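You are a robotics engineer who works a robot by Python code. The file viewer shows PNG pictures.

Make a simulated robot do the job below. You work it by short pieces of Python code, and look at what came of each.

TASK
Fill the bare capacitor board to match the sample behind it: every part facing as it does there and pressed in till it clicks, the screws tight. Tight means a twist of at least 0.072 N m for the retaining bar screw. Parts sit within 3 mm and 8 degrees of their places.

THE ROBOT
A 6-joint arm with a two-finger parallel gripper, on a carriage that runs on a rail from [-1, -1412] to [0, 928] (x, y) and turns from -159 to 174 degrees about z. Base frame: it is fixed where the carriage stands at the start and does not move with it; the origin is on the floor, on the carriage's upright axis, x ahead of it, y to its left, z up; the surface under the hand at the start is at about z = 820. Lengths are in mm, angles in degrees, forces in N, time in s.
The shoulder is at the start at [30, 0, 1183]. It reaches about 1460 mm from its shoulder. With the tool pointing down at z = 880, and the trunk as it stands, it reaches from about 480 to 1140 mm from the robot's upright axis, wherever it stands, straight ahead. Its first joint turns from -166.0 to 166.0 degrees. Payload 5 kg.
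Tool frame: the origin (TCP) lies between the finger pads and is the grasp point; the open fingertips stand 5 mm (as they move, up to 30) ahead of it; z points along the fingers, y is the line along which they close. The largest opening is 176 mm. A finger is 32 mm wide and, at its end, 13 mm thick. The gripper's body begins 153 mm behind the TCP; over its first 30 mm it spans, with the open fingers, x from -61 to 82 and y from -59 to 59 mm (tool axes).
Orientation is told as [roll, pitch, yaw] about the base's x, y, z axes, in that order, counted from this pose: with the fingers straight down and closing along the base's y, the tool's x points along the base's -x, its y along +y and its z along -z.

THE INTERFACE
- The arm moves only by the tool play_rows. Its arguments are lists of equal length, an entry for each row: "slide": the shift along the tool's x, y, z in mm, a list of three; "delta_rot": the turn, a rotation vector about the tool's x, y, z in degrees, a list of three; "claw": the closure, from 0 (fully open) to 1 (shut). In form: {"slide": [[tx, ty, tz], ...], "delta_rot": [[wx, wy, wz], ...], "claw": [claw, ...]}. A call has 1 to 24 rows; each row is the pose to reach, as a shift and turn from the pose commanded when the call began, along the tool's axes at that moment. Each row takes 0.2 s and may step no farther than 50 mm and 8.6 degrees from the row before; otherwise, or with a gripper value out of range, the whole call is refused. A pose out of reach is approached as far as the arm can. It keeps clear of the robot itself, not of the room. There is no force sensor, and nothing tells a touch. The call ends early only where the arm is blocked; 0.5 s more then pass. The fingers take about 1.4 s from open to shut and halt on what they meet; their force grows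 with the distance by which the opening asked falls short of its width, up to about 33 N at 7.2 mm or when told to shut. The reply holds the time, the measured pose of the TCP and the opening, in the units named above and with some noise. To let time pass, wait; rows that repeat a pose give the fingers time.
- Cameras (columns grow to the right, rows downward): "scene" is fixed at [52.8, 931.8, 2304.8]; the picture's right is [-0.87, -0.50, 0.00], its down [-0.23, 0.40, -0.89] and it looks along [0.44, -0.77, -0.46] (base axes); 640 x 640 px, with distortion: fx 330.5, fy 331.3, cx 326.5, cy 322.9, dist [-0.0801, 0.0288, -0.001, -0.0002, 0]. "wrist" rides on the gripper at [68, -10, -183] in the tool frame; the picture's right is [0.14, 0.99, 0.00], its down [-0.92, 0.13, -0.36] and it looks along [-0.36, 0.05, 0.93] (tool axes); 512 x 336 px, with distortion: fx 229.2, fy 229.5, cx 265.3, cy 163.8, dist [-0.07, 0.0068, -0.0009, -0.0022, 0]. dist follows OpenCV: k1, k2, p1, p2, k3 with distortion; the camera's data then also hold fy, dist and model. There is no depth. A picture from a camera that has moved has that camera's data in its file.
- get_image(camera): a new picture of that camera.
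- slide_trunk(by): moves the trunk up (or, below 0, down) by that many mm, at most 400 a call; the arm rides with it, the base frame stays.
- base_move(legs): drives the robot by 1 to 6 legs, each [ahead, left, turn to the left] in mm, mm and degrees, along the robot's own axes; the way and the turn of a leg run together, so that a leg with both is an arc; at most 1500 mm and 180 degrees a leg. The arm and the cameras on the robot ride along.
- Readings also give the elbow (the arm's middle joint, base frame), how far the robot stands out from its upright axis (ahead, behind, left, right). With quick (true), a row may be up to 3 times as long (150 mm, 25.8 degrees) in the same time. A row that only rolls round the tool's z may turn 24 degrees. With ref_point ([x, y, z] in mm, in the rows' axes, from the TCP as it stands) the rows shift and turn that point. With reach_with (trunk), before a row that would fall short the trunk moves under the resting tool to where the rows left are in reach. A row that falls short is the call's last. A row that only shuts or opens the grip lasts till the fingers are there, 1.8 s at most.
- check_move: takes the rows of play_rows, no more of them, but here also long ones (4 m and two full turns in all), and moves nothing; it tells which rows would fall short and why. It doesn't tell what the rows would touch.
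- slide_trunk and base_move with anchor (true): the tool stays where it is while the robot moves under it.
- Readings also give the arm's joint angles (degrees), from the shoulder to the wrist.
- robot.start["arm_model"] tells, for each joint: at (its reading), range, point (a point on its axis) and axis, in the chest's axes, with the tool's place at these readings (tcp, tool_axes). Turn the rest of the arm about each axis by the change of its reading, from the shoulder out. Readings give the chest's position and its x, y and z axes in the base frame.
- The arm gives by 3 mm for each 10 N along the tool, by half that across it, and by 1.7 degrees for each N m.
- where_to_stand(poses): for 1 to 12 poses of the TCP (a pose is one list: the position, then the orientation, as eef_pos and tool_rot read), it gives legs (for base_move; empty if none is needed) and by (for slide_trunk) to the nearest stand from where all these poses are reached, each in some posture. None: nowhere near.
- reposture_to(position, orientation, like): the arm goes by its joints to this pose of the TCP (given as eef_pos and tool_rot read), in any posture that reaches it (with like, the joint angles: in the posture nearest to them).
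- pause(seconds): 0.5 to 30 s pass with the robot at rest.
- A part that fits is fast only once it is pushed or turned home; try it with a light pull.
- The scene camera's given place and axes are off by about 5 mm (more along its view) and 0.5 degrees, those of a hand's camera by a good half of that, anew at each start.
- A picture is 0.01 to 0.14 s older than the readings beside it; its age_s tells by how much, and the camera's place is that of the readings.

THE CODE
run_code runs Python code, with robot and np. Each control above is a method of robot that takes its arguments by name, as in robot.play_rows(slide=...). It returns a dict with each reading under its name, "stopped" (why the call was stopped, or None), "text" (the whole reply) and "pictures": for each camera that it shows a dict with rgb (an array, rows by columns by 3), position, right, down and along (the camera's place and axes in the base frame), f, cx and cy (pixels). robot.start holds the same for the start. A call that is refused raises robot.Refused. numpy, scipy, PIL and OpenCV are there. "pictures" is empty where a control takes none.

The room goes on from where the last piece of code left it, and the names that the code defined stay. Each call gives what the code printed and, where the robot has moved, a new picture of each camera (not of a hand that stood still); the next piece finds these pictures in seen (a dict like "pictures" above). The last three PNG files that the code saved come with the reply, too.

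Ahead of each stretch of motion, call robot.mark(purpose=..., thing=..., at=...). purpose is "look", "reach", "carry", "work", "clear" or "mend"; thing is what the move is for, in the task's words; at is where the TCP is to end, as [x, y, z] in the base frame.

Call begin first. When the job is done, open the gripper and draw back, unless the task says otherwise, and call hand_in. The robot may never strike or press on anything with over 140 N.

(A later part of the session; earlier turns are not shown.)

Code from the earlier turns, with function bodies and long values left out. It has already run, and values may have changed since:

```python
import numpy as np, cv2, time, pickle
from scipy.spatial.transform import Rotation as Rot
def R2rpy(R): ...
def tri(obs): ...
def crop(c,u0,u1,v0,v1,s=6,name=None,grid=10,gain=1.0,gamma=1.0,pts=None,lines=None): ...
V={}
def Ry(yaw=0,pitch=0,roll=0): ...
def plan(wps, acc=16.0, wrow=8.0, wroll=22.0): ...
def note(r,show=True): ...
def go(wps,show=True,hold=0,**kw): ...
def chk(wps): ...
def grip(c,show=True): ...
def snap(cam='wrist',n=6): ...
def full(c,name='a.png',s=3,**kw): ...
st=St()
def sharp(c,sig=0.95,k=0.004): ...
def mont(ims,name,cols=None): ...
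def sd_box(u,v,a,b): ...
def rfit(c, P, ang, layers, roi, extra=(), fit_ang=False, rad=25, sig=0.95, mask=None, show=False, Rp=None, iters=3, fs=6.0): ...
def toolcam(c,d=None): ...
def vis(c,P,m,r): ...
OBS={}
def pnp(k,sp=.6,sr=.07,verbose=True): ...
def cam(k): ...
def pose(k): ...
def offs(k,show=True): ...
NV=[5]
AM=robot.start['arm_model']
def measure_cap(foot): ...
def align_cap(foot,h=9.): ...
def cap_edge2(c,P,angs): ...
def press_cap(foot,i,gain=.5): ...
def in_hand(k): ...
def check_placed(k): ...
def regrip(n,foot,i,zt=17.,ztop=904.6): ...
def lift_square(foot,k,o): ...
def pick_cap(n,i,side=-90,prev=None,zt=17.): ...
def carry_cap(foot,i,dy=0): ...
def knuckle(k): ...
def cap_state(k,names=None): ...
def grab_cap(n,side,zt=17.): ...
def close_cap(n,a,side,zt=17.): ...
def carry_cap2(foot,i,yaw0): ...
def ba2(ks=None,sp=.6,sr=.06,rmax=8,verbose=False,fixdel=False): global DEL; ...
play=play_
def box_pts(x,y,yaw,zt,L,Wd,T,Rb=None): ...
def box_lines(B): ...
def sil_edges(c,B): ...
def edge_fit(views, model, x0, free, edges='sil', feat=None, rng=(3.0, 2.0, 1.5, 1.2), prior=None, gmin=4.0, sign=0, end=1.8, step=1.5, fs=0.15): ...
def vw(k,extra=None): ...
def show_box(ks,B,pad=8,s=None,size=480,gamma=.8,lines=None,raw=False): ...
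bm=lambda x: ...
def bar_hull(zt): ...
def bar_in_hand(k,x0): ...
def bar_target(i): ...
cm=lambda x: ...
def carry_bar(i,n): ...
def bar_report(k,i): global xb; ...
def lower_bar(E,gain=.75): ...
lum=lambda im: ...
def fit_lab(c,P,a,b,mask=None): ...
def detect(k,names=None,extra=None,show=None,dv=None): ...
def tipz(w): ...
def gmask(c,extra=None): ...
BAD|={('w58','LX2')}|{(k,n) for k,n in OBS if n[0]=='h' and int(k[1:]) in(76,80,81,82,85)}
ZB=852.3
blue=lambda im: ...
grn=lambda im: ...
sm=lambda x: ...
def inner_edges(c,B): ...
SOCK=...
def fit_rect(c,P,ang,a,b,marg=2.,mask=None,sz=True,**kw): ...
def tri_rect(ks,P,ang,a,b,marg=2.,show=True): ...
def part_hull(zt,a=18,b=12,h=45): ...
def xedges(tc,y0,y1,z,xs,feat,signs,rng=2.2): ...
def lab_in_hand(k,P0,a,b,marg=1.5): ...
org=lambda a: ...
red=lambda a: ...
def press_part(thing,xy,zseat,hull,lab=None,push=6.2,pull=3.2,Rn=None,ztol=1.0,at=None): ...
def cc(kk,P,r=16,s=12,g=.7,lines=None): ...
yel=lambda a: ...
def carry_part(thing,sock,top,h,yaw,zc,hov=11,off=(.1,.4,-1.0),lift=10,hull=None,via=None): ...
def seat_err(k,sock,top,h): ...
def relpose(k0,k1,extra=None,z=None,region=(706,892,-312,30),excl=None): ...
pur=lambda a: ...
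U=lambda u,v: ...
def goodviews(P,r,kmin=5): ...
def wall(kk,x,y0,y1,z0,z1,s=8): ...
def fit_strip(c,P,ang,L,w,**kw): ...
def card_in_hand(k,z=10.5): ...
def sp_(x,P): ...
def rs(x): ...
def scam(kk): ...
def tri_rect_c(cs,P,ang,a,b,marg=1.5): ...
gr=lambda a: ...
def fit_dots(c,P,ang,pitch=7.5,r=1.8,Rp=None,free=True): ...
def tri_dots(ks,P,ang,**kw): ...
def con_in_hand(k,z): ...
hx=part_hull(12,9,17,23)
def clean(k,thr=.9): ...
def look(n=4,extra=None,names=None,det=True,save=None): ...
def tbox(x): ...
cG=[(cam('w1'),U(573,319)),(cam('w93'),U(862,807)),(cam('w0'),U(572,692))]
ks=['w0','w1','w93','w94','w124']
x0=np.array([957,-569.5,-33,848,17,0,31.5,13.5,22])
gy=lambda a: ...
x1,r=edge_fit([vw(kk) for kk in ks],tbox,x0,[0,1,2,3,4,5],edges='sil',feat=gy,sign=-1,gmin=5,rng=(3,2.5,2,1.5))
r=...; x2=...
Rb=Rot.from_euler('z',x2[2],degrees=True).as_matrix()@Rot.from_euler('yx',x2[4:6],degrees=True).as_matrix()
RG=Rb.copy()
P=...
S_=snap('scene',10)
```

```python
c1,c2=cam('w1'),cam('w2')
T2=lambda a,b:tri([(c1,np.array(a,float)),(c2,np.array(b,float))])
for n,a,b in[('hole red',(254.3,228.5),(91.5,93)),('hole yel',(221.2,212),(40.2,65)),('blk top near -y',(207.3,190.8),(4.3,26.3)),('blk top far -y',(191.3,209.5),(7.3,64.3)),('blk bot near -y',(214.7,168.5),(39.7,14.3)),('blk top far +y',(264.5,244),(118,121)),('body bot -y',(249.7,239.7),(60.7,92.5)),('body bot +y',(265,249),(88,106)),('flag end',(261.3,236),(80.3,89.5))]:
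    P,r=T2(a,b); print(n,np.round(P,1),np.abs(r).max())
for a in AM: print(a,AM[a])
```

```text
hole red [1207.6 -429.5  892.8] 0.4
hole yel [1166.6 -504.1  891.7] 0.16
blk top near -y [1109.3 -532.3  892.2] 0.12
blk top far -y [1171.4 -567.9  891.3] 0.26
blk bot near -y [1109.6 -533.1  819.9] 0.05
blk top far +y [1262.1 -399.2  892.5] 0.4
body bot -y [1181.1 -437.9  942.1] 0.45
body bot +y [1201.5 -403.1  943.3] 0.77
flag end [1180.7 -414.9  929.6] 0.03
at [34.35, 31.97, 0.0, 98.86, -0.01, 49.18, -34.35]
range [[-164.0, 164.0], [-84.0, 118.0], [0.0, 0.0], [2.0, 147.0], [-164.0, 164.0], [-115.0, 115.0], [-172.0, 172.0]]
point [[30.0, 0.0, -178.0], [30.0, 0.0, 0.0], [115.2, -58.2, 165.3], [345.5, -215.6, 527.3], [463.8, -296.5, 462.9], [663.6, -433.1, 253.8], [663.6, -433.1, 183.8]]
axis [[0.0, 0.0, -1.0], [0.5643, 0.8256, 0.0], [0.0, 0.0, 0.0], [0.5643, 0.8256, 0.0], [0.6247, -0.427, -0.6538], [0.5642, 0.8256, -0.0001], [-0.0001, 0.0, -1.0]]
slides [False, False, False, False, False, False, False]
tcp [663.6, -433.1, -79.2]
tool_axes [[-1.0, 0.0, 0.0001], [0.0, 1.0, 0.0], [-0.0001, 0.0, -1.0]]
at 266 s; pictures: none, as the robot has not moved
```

```python
def rd(n=12):
    rs=[robot.get_image(camera='wrist') for _ in range(n)]
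    ks_=[k for k in('chest position','robot x, y, heading','eef_pos','tool_rot','chest axes') if k in rs[0]]
    out={k:np.mean([r[k] for r in rs],0) for k in ks_}; out['cam']=np.mean([r['pictures']['wrist']['position'] for r in rs],0); return out,list(rs[0].keys())
x,y=st.p[:2]
robot.mark(purpose='clear',thing='green connector',at=[737.8,-27.3,960]); grip(.775,show=False)
go([dict(p=[x,y+.3,906],v=7,r=1),dict(p=[x,y+.3,960],v=28)],acc=12)
B0={k_:st.r[k_] for k_ in('chest position','robot x, y, heading','eef_pos','tool_rot','chest axes','joint angles')}; print(B0)
k=look(); kb0=k
robot.mark(purpose='reach',thing='grey connector',at=[961.6,-570.6,860.4])
r=robot.base_move(legs=[[0,-450,0]]); print(r['text']); RB=r
print(rd(4))
```

```text
t 268.6 cmd [737.6 -27.6 960. ] [0. 0. 0.] | meas [738.5, -27.7, 959.0] [0.0, 0.0, -0.1] d [ 0.9 -0.1 -1. ] w 39.6 j [2.2, 37.2, 0.0, 111.9, 0.1, 30.8, -2.2] 
{'chest position': [0.7, -0.2, 1183.4], 'robot x, y, heading': [3.8, -0.5, 0.1], 'eef_pos': [738.5, -27.7, 959.0], 'tool_rot': [0.0, 0.0, -0.1], 'chest axes': [[1.0, 0.0, -0.0001], [0.0, 1.0, 0.0], [0.0001, 0.0, 1.0]], 'joint angles': [2.2, 37.2, 0.0, 111.9, 0.1, 30.8, -2.2]}
w129 n 12 dv [-0.26  0.85 -0.38  0.06  0.04  0.06] sd [0.18 0.17 0.33] rms 0.15 []
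w129 tcp [738.03 -27.54 958.57] [ 0.05 -0.01 -0.2 ] off [ 0.47  0.02 -1.43] [ 0.05 -0.01 -0.2 ]
time: 271.5
eef_pos: [738.7, -470.9, 960.5]
tool_rot: [0.1, 0.0, -0.1]
grip_width: 39.8
joint angles: [2.3, 37.2, 0.0, 111.9, 0.2, 30.9, -2.3]
elbow: [457.5, -462.9, 1673.6]
trunk travel left (down, up): [-150.0, 200.0]
robot x, y, heading: [2.6, -444.0, -0.1]
stands out: [799.0, 247.0, 1602.0, 1198.0]
chest position: [0.1, -442.7, 1182.1]
chest axes: [[1.0, -0.0001, 0.0], [0.0001, 1.0, 0.0], [0.0, 0.0, 1.0]]
({'cam': array([ 669.5, -480.9, 1143.6])}, ['stopped', 'text', 'taken', 'pictures'])
at 272 s; pictures: scene, wrist
```

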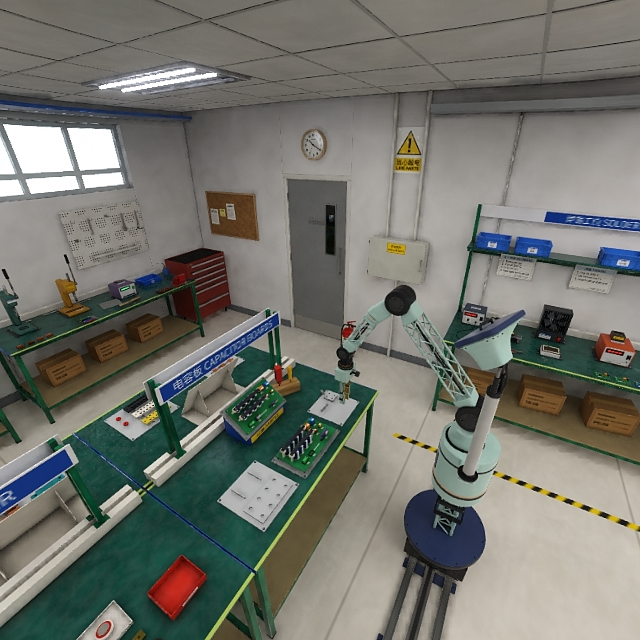

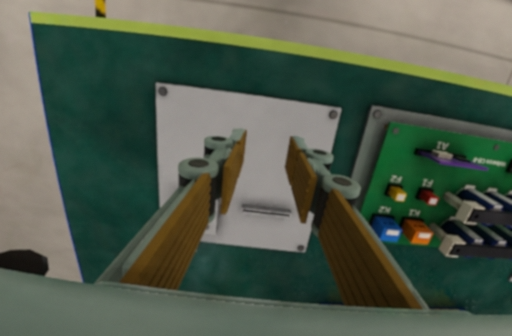

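```python
st.p=st.p+[0,-443.0,0]; note(RB)
CH=np.array([0.,-443.,1183.7])
k=look(n=6)
pnp(k,sp=5,sr=.3); offs(k); print([n for (kk,n) in OBS if kk==k and (kk,n) not in BAD]); pnp(k)
# what the side view of the last picture says about the green connector
print(tri_dots([kb0,'w127'],[737.6,-27.5,874.5],90))
```

```text
t 271.5 cmd [ 737.6 -470.6  960. ] [0. 0. 0.] | meas [738.7, -470.9, 960.5] [0.1, 0.0, -0.1] d [ 1.1 -0.3  0.5] w 39.8 j [2.3, 37.2, 0.0, 111.9, 0.2, 30.9, -2.3] 
w130 n 9 dv [-0.03  0.02 -0.25 -0.01  0.    0.02] sd [0.25 0.27 0.33] rms 0.15 []
w130 tcp [ 737.43 -471.1   959.73] [ 0.04  0.02 -0.18] off [-0.13 -0.54 -0.27] [ 0.04  0.02 -0.18]
w130 n 9 dv [ 0.05  0.06 -0.33 -0.01  0.    0.04] sd [0.51 0.41 0.55] rms 0.14 []
w130 tcp [ 737.51 -471.05  959.66] [ 0.04  0.02 -0.17] off [-0.05 -0.49 -0.34] [ 0.04  0.02 -0.17]
['dot00', 'dot01', 't00', 't01', 't11', 'LA1', 'LF1', 'LF2', 'LK1', 'LV']
w130 n 9 dv [-0.03  0.02 -0.25 -0.01  0.    0.02] sd [0.25 0.27 0.33] rms 0.15 []
[737.46 -27.45 875.19] [89.7 90.3] [7.63 7.66] [0.11 0.15]
(array([737.45512558, -27.44871379, 875.19394961]), np.float64(90.00656549025325))
at 272 s; pictures: none, as the robot has not moved
```

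```python
RG2=RG@Rot.from_euler('z',-.8,degrees=True).as_matrix(); n_=RG2[:,2]
R=np.c_[RG2[:,1],np.cross(-n_,RG2[:,1]),-n_]; print(np.round(R2rpy(R),1),np.linalg.det(R))
TG=np.array([957.5,-570.5,848.9]); t=TG+n_*14.6; off=np.array([-.2,-.2,-1.3]); q=t-off
robot.mark(purpose='reach',thing='grey connector',at=t.round(1).tolist())
wps=[dict(p=q+n_*62,R=R,r=30,claw=.775),dict(p=q+n_*24,v=18,r=1),dict(p=q+n_*3,v=10)]
chk(wps); go(wps,acc=12)
k=look(); full(sharp(cam(k),.9,.03),'a.png',gamma=.85)
p,Rm=pose(k); zt=(Rm.T@(TG-p)); print(zt); o=con_in_hand(k,zt[2])
mont([crop(sharp(V[k],.9,.03),235,300,118,178,s=13,grid=0,gamma=.7)],'b.png',1)
```

```text
[ -15.6  -10.6 -125. ] 0.9999999999999999
23 rows: every row is in reach
t 276.8 cmd [ 963.4 -570.5  866.9] [ -15.6  -10.6 -125. ] | meas [965.4, -571.5, 866.8] [-15.8, -10.6, -125.0] d [ 2.  -1.  -0.1] w 39.8 j [7.1, 68.7, 0.0, 51.3, -1.8, 78.9, 119.9] 
w131 n 2 dv [-0.52 -0.84  0.45 -0.01  0.01  0.03] sd [0.39 0.35 0.42] rms 0.24 []
w131 tcp [ 963.52 -571.8   865.2 ] [ -15.8   -10.74 -125.08] off [ 0.15 -1.34 -1.66] [-0.02  0.23 -0.12]
[ 0.68765264 -0.97842974 17.38290706]
  dots [ 1.22 -0.79 17.38] 86.99 [7.67] 3.73
at 277 s; pictures: scene, wrist, a.png, b.png
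```

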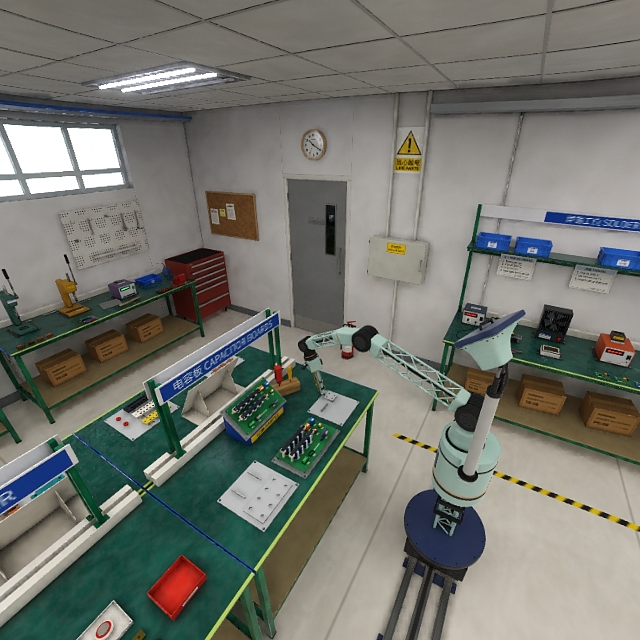

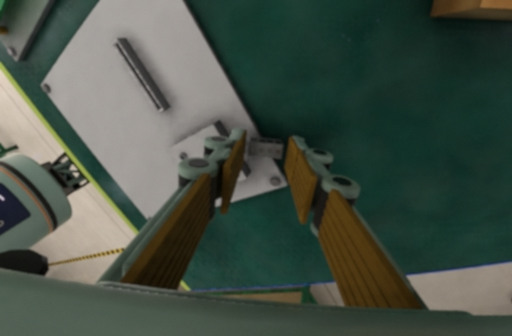

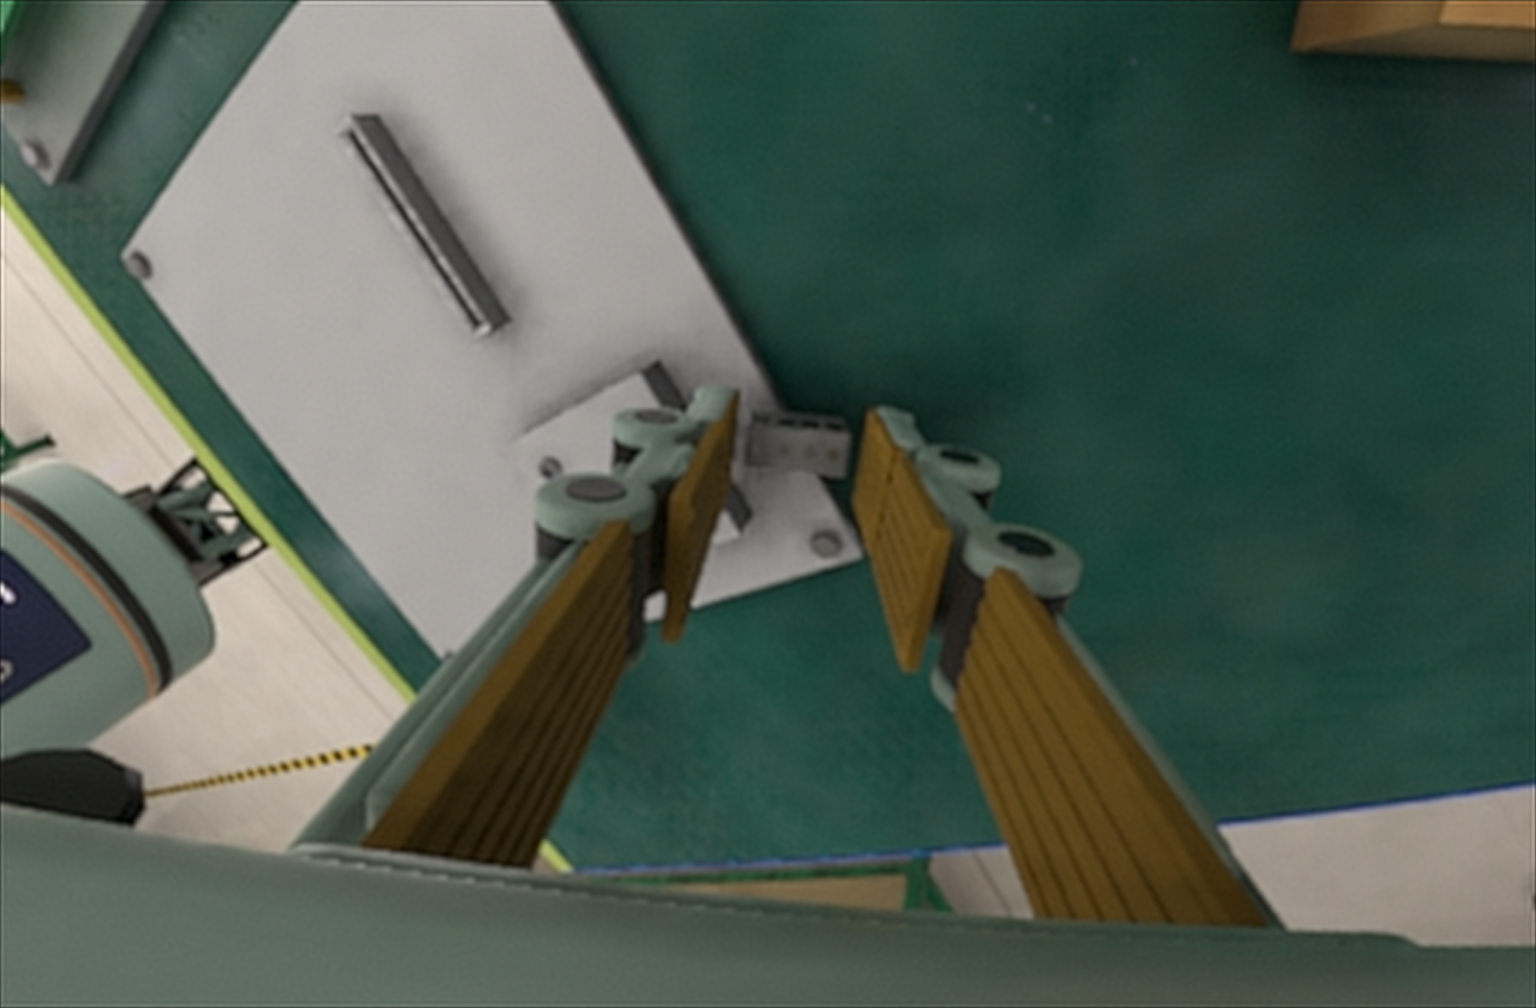

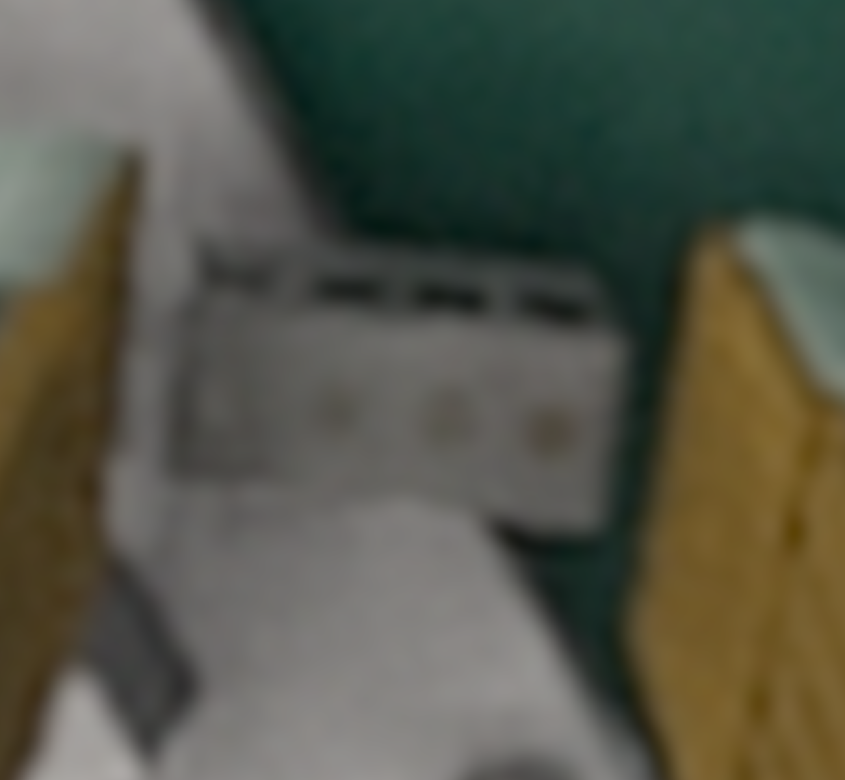

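```python
kq=k
ks=['w0','w1','w93','w94','w95']
x3,r=edge_fit([vw(kk) for kk in ks]+[(cam(kq),None)]*2,tbox,x2,[0,1,2,3,4,5,6,7,8],edges='both',feat=gy,sign=0,gmin=3,rng=(2,1.5,1.2),prior={6:(32,.5),7:(14,.5),8:(22,.5)}); print(np.round(x3,2),r)
R3=Rot.from_euler('z',x3[2],degrees=True).as_matrix()@Rot.from_euler('yx',x3[4:6],degrees=True).as_matrix()
Rw=np.c_[R3[:,1],np.cross(-R3[:,2],R3[:,1]),-R3[:,2]]; p,Rm=pose(kq)
print('wanted turn in tool axes',np.round(np.degrees(Rot.from_matrix(Rm.T@Rw).as_rotvec()),2),'top',np.round(Rm.T@(x3[[0,1,3]]-p),2),'normal',np.round(R3[:,2],3))
mont(show_box([kq,'w93','w1'],tbox(x3),size=580,pad=9),'a.png',3); print(np.round(tbox(x3),1))
```

```text
[ 957.56 -569.92  -34.12  848.21   15.55  -11.61   31.41   13.93   21.66] [(28, 0.25, -0.09), (44, 0.49, -0.09), (79, 0.26, -0.09), (60, 0.21, -0.16), (59, 0.22, -0.19), (82, 0.17, 0.05), (82, 0.17, 0.05)]
wanted turn in tool axes [-0.44 -1.09 -0.68] top [ 1.32 -1.09 18.02] normal [0.331 0.01  0.944]
[[ 973.4 -573.5  842.7]
 [ 949.3 -555.1  850.9]
 [ 941.7 -566.4  853.7]
 [ 965.8 -584.8  845.5]
 [ 966.3 -573.7  822.2]
 [ 942.2 -555.3  830.5]
 [ 934.5 -566.6  833.3]
 [ 958.6 -585.   825. ]]
at 277 s; pictures: a.png
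```

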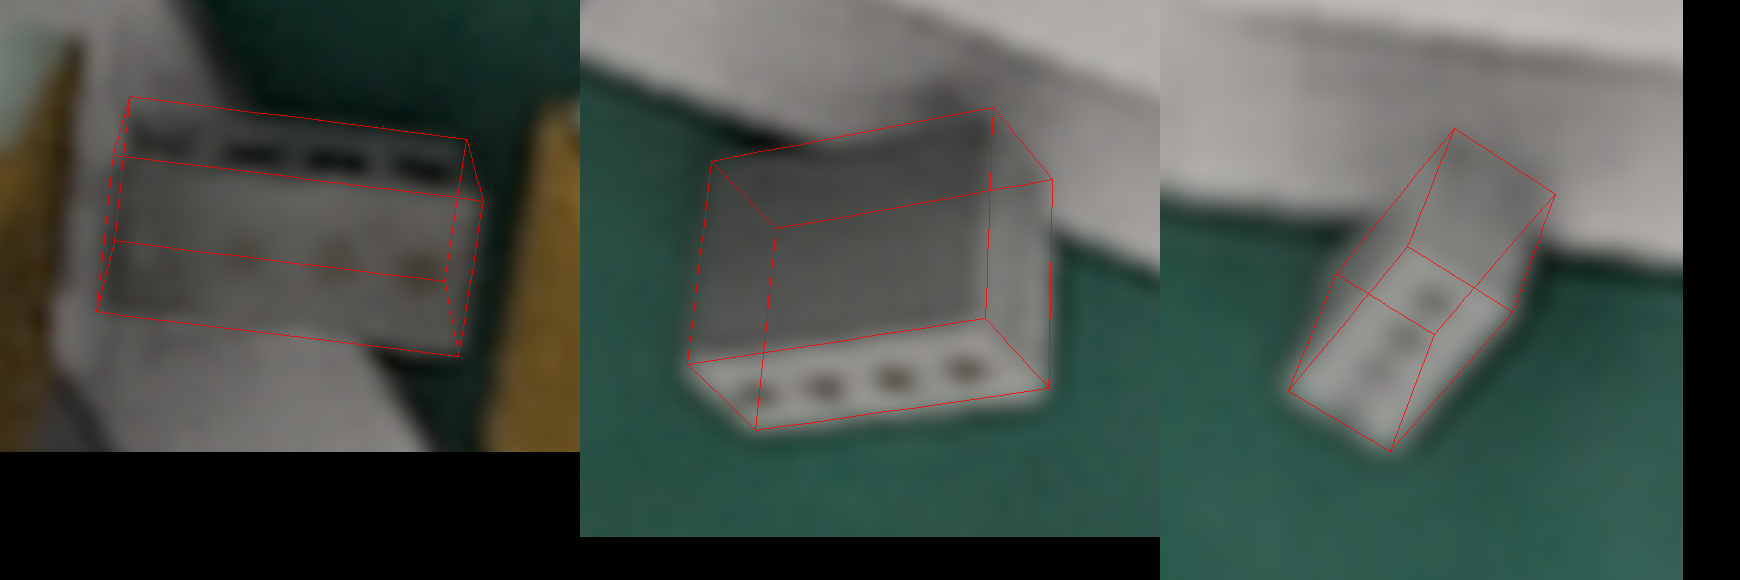

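```python
Rn=st.R@Rot.from_rotvec(np.radians([-.4,-.7,-1.2])).as_matrix(); p=st.p+st.R@np.array([1.0,-.8,3.4])
rows=plan([dict(p=p,R=Rn,v=3)],acc=4); play(rows+[(p,Rn,1.0)])
k=look(extra=hx); kg=k; p,Rm=pose(k); zt=(Rm.T@(x3[[0,1,3]]-p)); print(zt); o=con_in_hand(k,zt[2])
mont([crop(sharp(V[kk],.9,.03),238,298,120,175,s=13,grid=0,gamma=.7) for kk in['w126',k]],'b.png',2)
```

```text
t 278.4 cmd [ 962.2 -569.2  863.7] [ -15.5  -10.9 -123.6] | meas [962.4, -570.6, 863.7] [-15.3, -10.8, -123.8] d [ 0.2 -1.4  0. ] w 32.1 j [6.8, 68.3, 0.0, 52.5, -2.4, 77.7, 119.3] 
w132 n 1 dv [-0.35 -0.36  0.37  0.01  0.03  0.04] sd [0.56 0.45 0.47] rms 0.32 []
w132 tcp [ 962.82 -570.51  862.7 ] [ -15.38  -10.79 -123.85] off [ 0.59 -1.36 -0.97] [ 0.08 -0.17 -0.19]
[ 0.31828753 -0.63176736 15.41239146]
  dots [ 0.83  0.16 15.41] 86.86 [7.33] 2.06
at 278 s; pictures: scene, wrist, b.png
```

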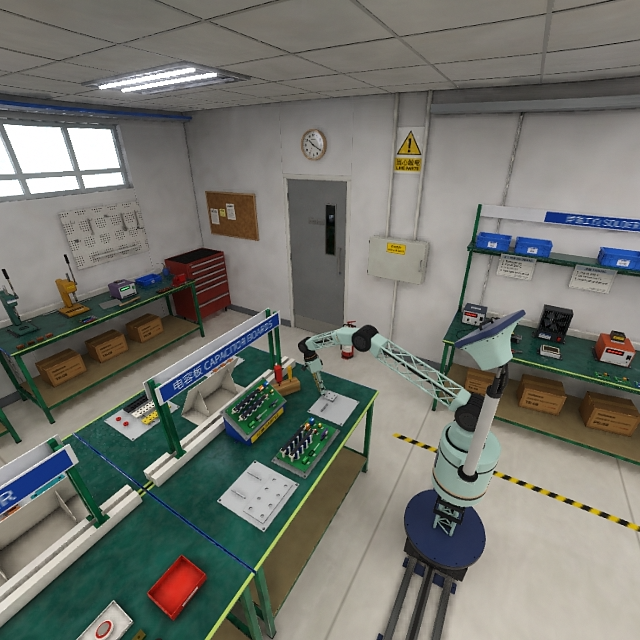

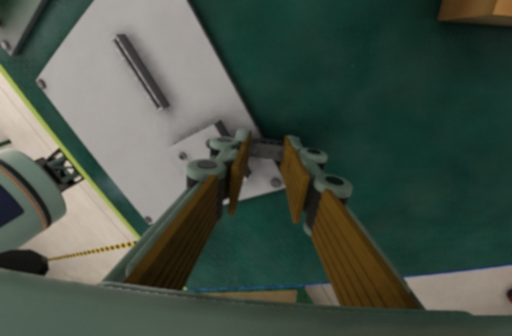

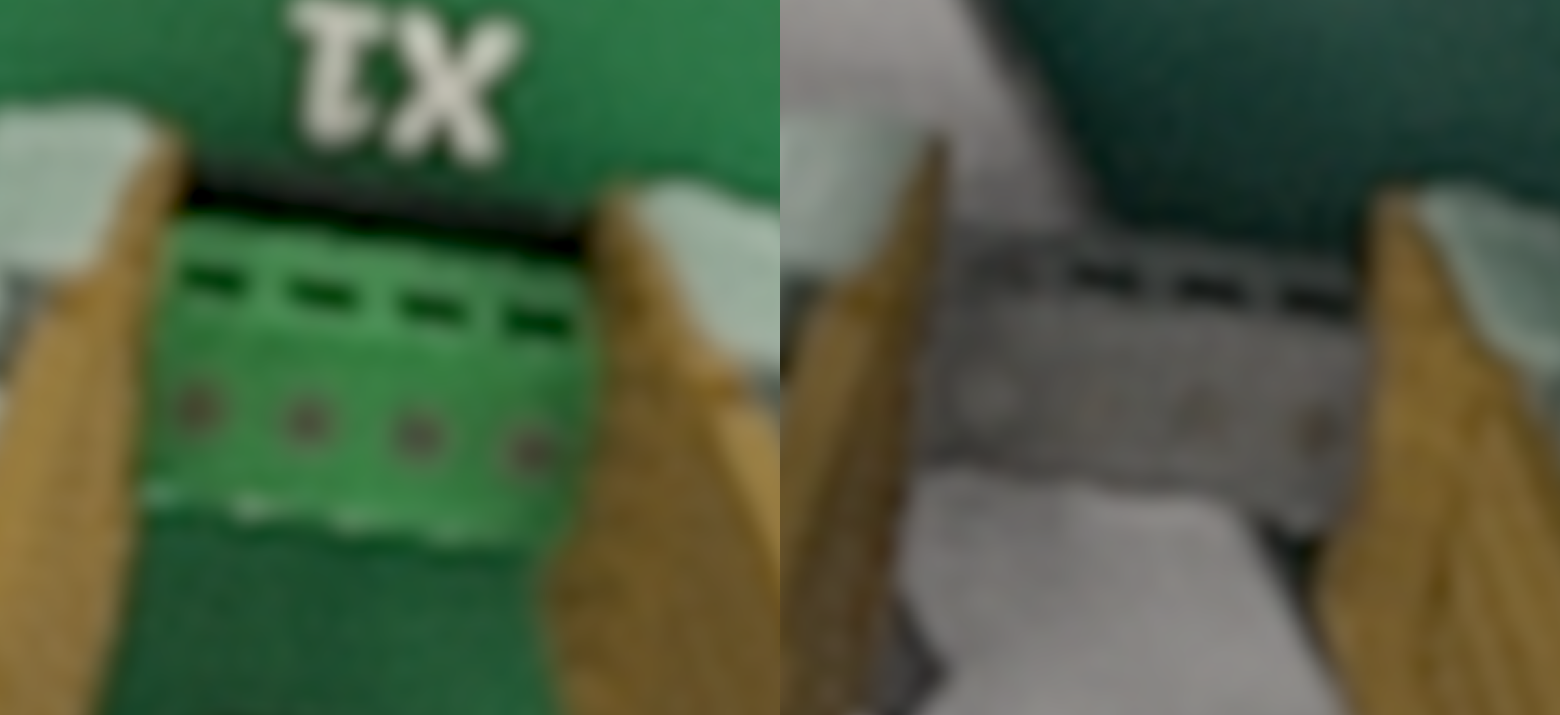

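```python
def Rmix(Ra,Rb,t): return Ra@Rot.from_rotvec(Rot.from_matrix(Ra.T@Rb).as_rotvec()*t).as_matrix()
TOPX=np.array([.7,-.1,15.3]); Rt=Ry(0); S=np.r_[SOCK['X2'],ZB]; t=S+[0,0,11.5]-Rt@(TOPX+[0,0,22]); q=t-[.2,.2,-1.3]
robot.mark(purpose='carry',thing='grey connector',at=(t-[0,0,11.5]).round(1).tolist())
wps=[dict(p=st.p+n_*10,v=9,r=1),dict(p=[965,-565,962],R=Rmix(st.R,Rt,.12),r=40,v=36),dict(p=[q[0],q[1],974],R=Rmix(st.R,Rt,.94),r=26),dict(p=q+[0,0,16],R=Rt,v=22,r=1),dict(p=q,v=11)]
rows=plan(wps,acc=14,wrow=8.5); print(len(rows)); print(np.round([r[0] for r in rows]).astype(int).tolist())
play(rows)
k=look(extra=part_hull(15,9,17,23)); o=con_in_hand(k,15.3); e,zs=seat_err(k,'X2',TOPX,22)
full(sharp(cam(k),.9,.03),'a.png',gamma=.85)
mont([crop(sharp(V[kk],.9,.03),238,298,120,175,s=13,grid=0,gamma=.7) for kk in['w126',k]],'b.png',2)
```

```text
22
[[964, -569, 869], [965, -569, 880], [965, -568, 902], [965, -565, 935], [956, -546, 959], [939, -511, 963], [921, -473, 964], [903, -435, 965], [885, -397, 966], [867, -358, 967], [849, -320, 968], [830, -282, 969], [812, -244, 970], [794, -206, 971], [776, -168, 972], [758, -130, 973], [744, -101, 972], [739, -89, 959], [738, -88, 937], [738, -88, 919], [738, -88, 909], [738, -88, 902]]
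t 283.2 cmd [737.9 -87.8 902.4] [0. 0. 0.] | meas [739.1, -89.0, 903.0] [0.0, 0.3, -0.4] d [ 1.2 -1.2  0.6] w 32.1 j [-26.5, 45.8, 0.0, 100.8, 0.3, 33.6, 26.7] 
w133 n 10 dv [-0.06 -0.95 -0.09  0.03  0.06  0.05] sd [0.12 0.13 0.23] rms 0.22 []
w133 tcp [738.22 -89.5  902.19] [-0.01  0.15 -0.47] off [ 0.3  -1.75 -0.21] [-0.01  0.15 -0.47]
  dots [ 0.63  0.15 15.3 ] 88.77 [7.82] 3.07
bottom off the socket [-1.000e-02 -1.950e+00  1.259e+01] seat tcp z 889.6
at 283 s; pictures: scene, wrist, a.png, b.png
```

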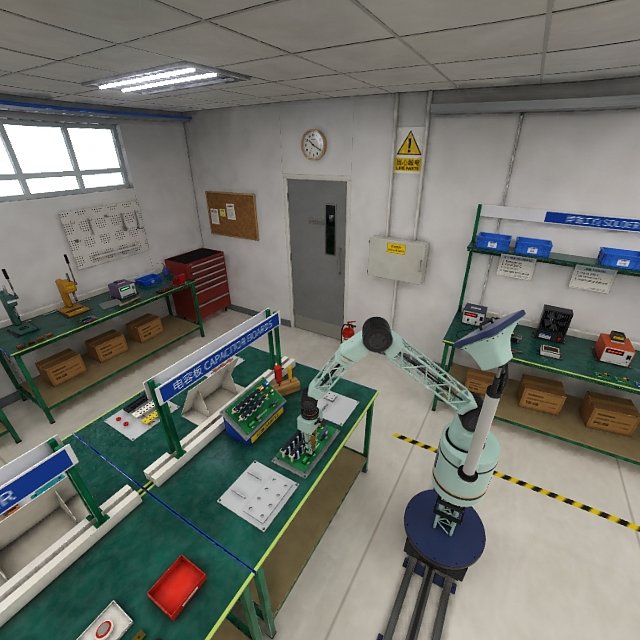

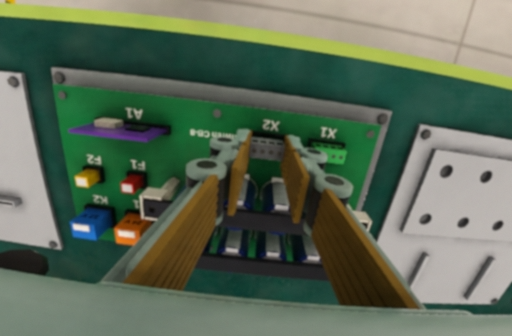

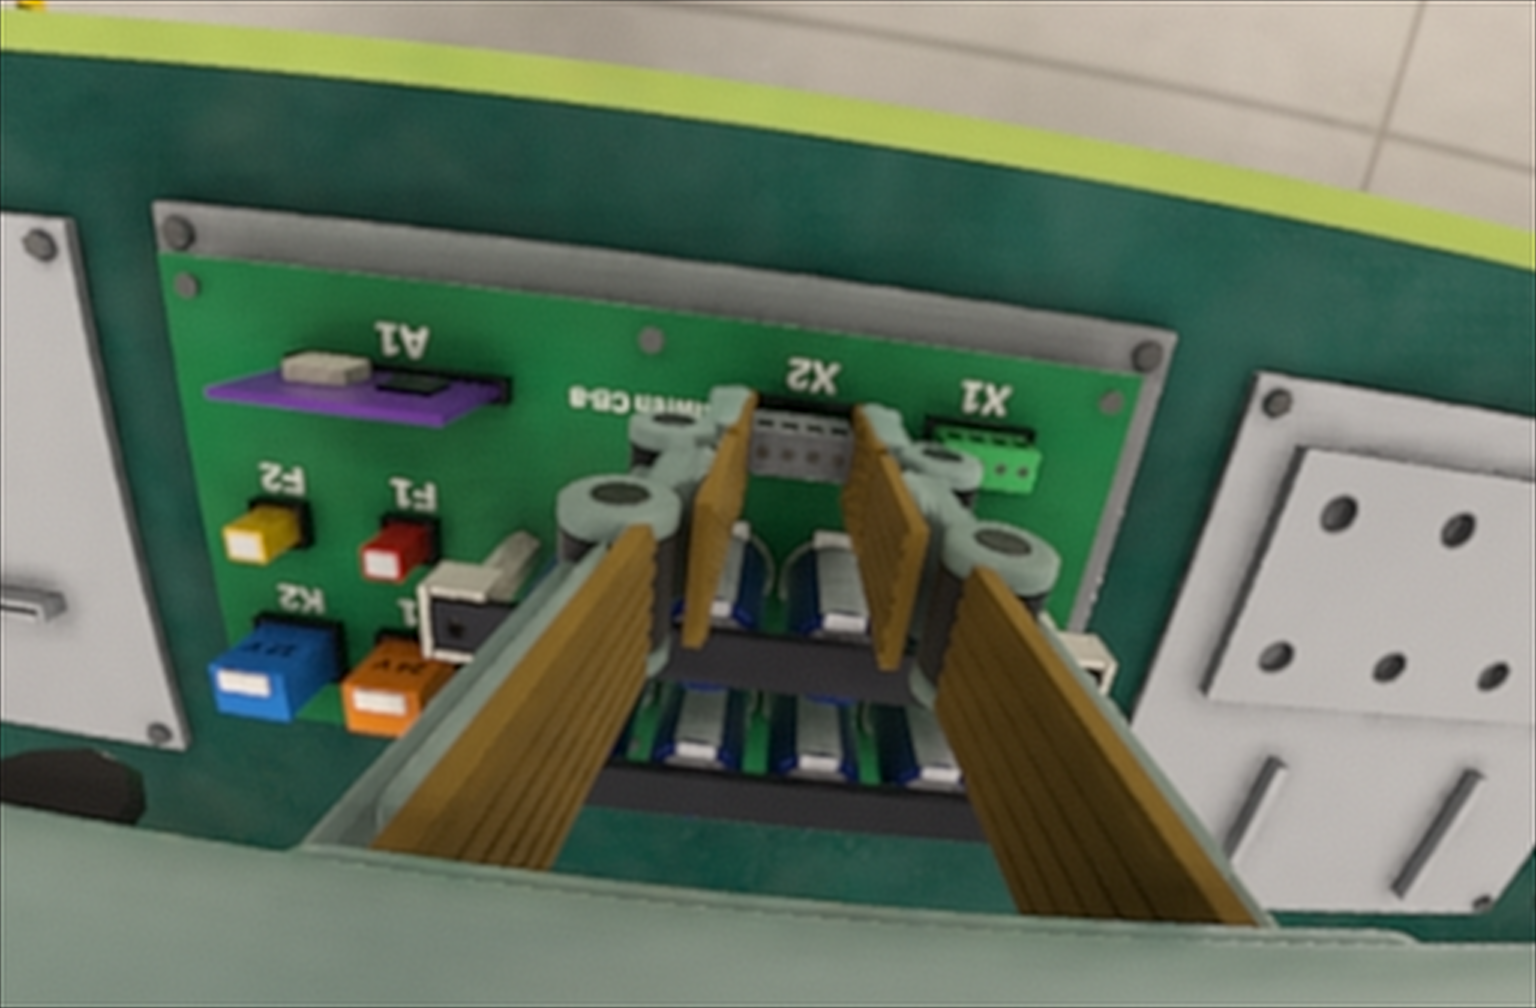

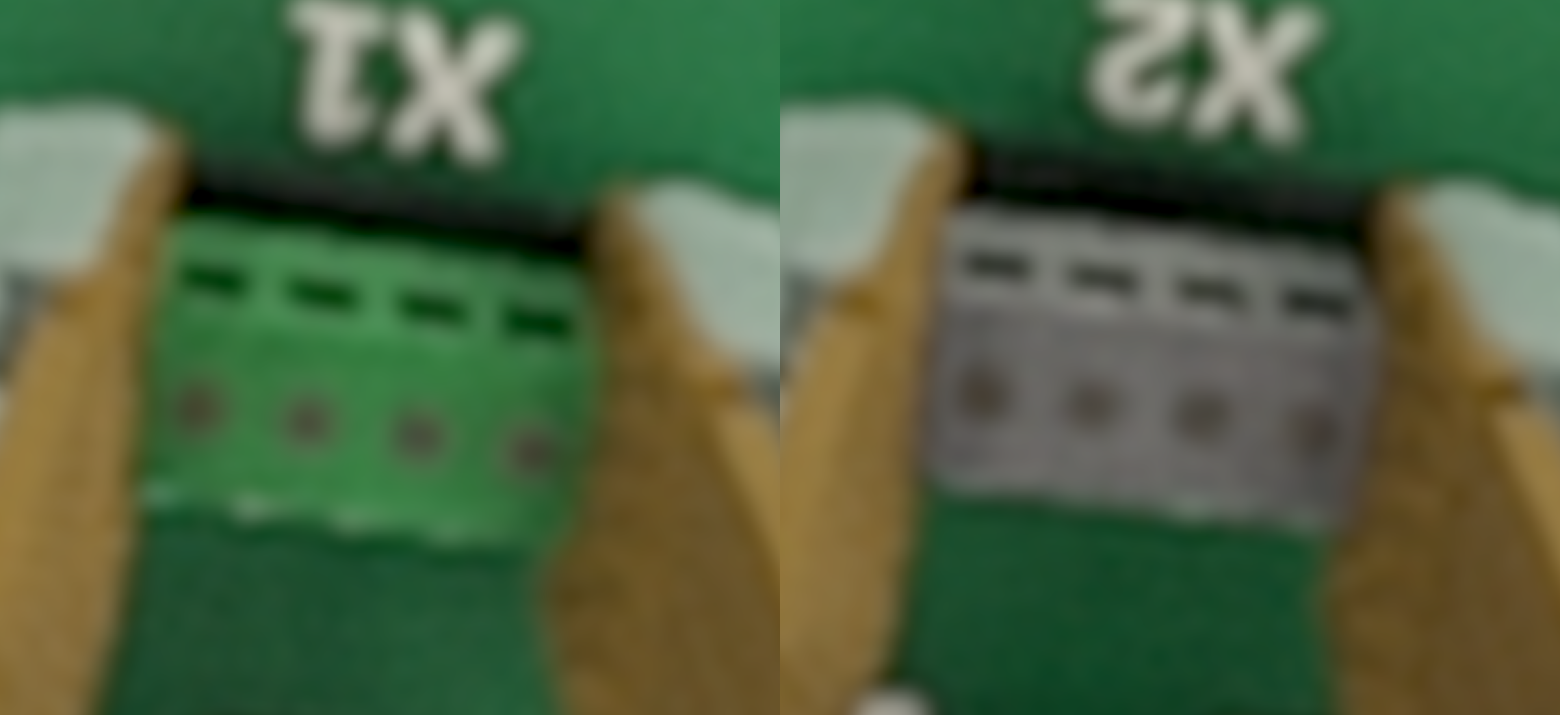

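```python
TOPX=np.array([.6,0.05,15.3]); hx=part_hull(15,9,17,23)
go([dict(p=st.p+[.1,1.45,-4],R=Ry(-.7),v=3)],acc=4)
k=look(n=3,extra=hx); o=con_in_hand(k,15.3); e,zs=seat_err(k,'X2',TOPX,22)
if np.abs(e[:2]).max()<.7:
    k,ok=press_part('grey connector',st.p[:2]-.6*e[:2]+[.05,0],zs,hx,lambda k:con_in_hand(k,15.3),push=6.6,pull=2.2,ztol=1.5)
    relpose('w%d'%(NV[0]-1),k,hx,excl=lambda P:(P[...,0]>770)|(P[...,1]<-185)|((P[...,0]>728)&(P[...,1]>-50)))
```

```text
t 284.1 cmd [738.  -86.3 898.4] [ 0.   0.  -0.7] | meas [739.6, -86.5, 899.4] [0.3, -0.1, -0.9] d [ 1.6 -0.2  1. ] w 32.1 j [-26.7, 46.0, 0.0, 101.0, 0.3, 32.8, 27.3] 
w134 n 10 dv [-0.27 -0.98 -0.24  0.04  0.05 -0.02] sd [0.12 0.13 0.22] rms 0.19 []
w134 tcp [738.66 -86.98 898.71] [ 0.23 -0.12 -1.01] off [ 0.64 -0.68  0.31] [ 0.23 -0.13 -0.31]
  dots [ 0.59  0.17 15.3 ] 89.62 [7.82] 2.79
bottom off the socket [0.72 0.88 9.11] seat tcp z 889.6
at 284 s; pictures: scene, wrist
```

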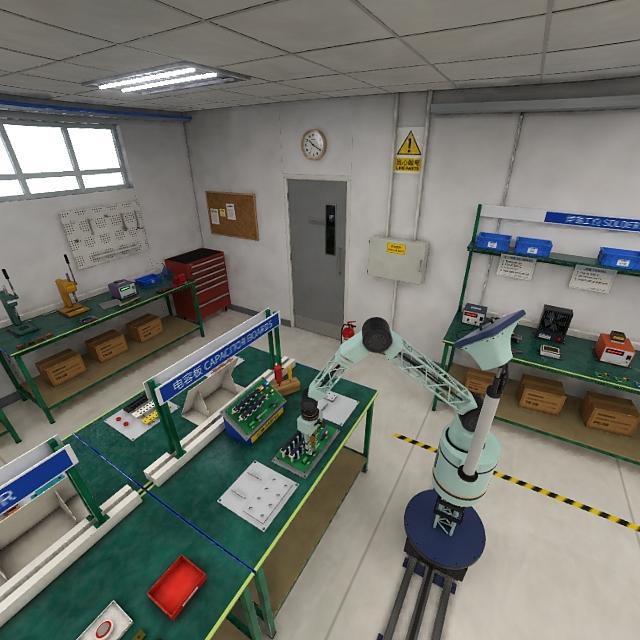

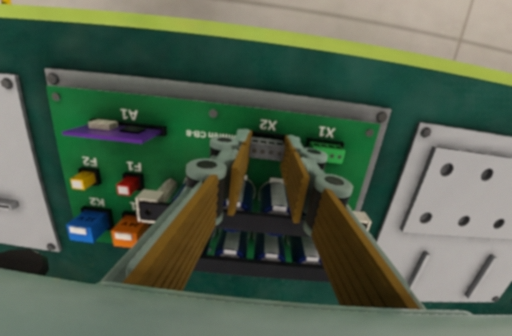

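```python
robot.mark(purpose='work',thing='grey connector',at=[738.1,-87.7,889.6])
xy=st.p[:2]+[-.5,-.95]
go([dict(p=np.r_[xy,896.8],R=Ry(-.5),v=3,r=.5),dict(p=np.r_[xy,889.3],v=3.5)],acc=4)
k=look(n=3,extra=hx); o=con_in_hand(k,15.3); e,_=seat_err(k,'X2',TOPX,22)
if e[2]<3.3:
    k,ok=press_part('grey connector',xy,zs,hx,lambda k:con_in_hand(k,15.3),push=6.8,pull=2.2,ztol=1.5,at=[738.1,-87.7,889.6])
    relpose('w%d'%(NV[0]-1),k,hx,excl=lambda P:(P[...,0]>770)|(P[...,1]<-185)|((P[...,0]>728)&(P[...,1]>-50)))
```

```text
t 285.3 cmd [737.5 -87.3 889.3] [ 0.   0.  -0.5] | meas [738.7, -88.2, 890.1] [0.5, 0.1, -0.9] d [ 1.2 -0.9  0.8] w 32.1 j [-26.5, 46.6, 0.0, 101.2, 1.0, 32.1, 26.6] 
w135 n 8 dv [-0.36  0.22  0.28 -0.01  0.01  0.03] sd [0.13 0.14 0.21] rms 0.15 []
w135 tcp [737.86 -87.25 889.52] [ 0.5   0.06 -0.94] off [0.34 0.   0.22] [ 0.5   0.05 -0.44]
  dots [ 0.56  0.11 15.3 ] 89.47 [7.79] 3.49
bottom off the socket [-0.19  0.79 -0.08] seat tcp z 889.6
t 286.0 cmd [737.5 -87.3 883.8] [ 0.   0.  -0.5] | meas [738.7, -88.4, 890.0] [0.6, 0.0, -0.9] d [ 1.2 -1.1  6.2] w 32.1 j [-26.5, 46.6, 0.0, 101.2, 1.1, 31.9, 26.4] 
w136 n 8 dv [-0.28  0.28  0.12 -0.    0.02  0.01] sd [0.13 0.14 0.2 ] rms 0.18 []
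w136 tcp [737.9  -87.36 889.38] [ 0.62 -0.01 -0.98] off [ 0.38 -0.11  5.58] [ 0.61 -0.02 -0.48]
  dots [ 0.44  0.09 15.3 ] 89.74 [7.8] 4.06
above the seat -0.22
t 287.0 cmd [737.5 -87.3 892.6] [ 0.   0.  -0.5] | meas [739.1, -87.8, 894.2] [0.4, 0.0, -0.9] d [ 1.6 -0.5  1.6] w 32.1 j [-26.5, 46.3, 0.0, 101.1, 0.9, 32.4, 26.6] 
w137 n 10 dv [ 0.25  0.03 -0.37  0.01  0.02  0.05] sd [0.11 0.12 0.21] rms 0.18 []
w137 tcp [738.33 -87.78 893.35] [ 0.51  0.09 -0.95] off [ 0.81 -0.53  0.78] [ 0.51  0.08 -0.45]
  dots [ 0.41  0.07 15.3 ] 89.79 [7.77] 3.96
rise 3.98 4.2 CAME OUT
w136 -> w137 n 1875 motion [ 0.21 -0.43  3.93 -0.06 -0.15  0.03]
at 287 s; pictures: scene, wrist
```

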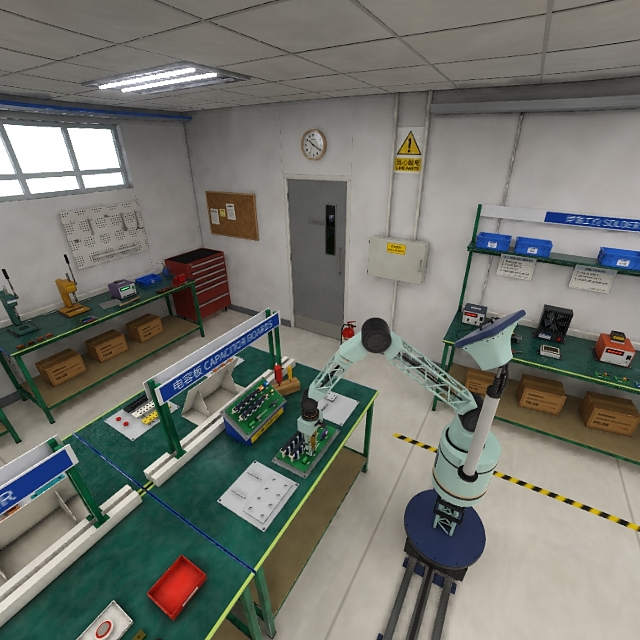

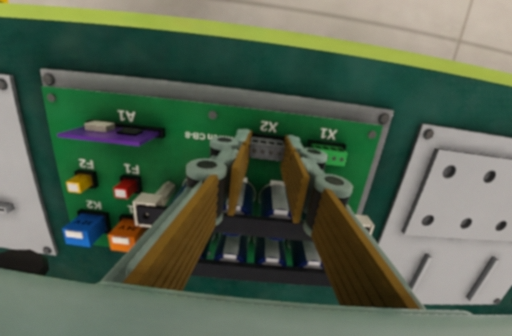

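```python
mont([crop(sharp(V[kk],.9,.03),240,296,118,168,s=15,grid=5,gamma=.6) for kk in['w127','w136','w126','w137']],'b.png',2)
for kk in['w126','w127','w128','w133','w134','w135','w136','w137']:
    tc=toolcam(V[kk]); z=12.1
    Rh=np.array([[0,0,-1],[0,1,0],[1,0,0.]]).T
    o=fit_dots(tc,[0,0,z],90)
    oh=rfit(tc,[10.5,0,z],90,lambda u,v,e:[np.minimum.reduce([sd_box(u-e[0]*i,v,4.6,1.4) for i in(-1.5,-.5,.5,1.5)])],lambda u,v,e:sd_box(u,v,29,5.2),extra=[7.3],fit_ang=True,rad=20)
    print(kk,'dots',np.round(o['P'][:2],2),np.round(o['e'],3),'holes',np.round(oh['P'][:2],2),np.round(oh['e'],3),round(oh['ang'],1))
```

```text
w126 dots [ 0.29 -0.1 ] [7.704] holes [ 9.35 -0.48] [7.505] 89.7
w127 dots [ 0.21 -0.11] [7.681] holes [ 9.24 -0.5 ] [7.477] 89.4
w128 dots [ 0.19 -0.13] [7.692] holes [11.29 -0.9 ] [4.51] 90.7
w133 dots [ 1.67 -0.03] [7.76] holes [10.55 -0.48] [7.619] 89.1
w134 dots [1.67 0.  ] [7.762] holes [10.53 -0.47] [7.589] 89.0
w135 dots [ 1.63 -0.08] [7.721] holes [10.46 -0.5 ] [7.593] 89.3
w136 dots [ 1.57 -0.1 ] [7.769] holes [10.43 -0.49] [7.512] 89.1
w137 dots [ 1.55 -0.1 ] [7.766] holes [10.47 -0.46] [7.521] 89.3
at 287 s; pictures: b.png
```

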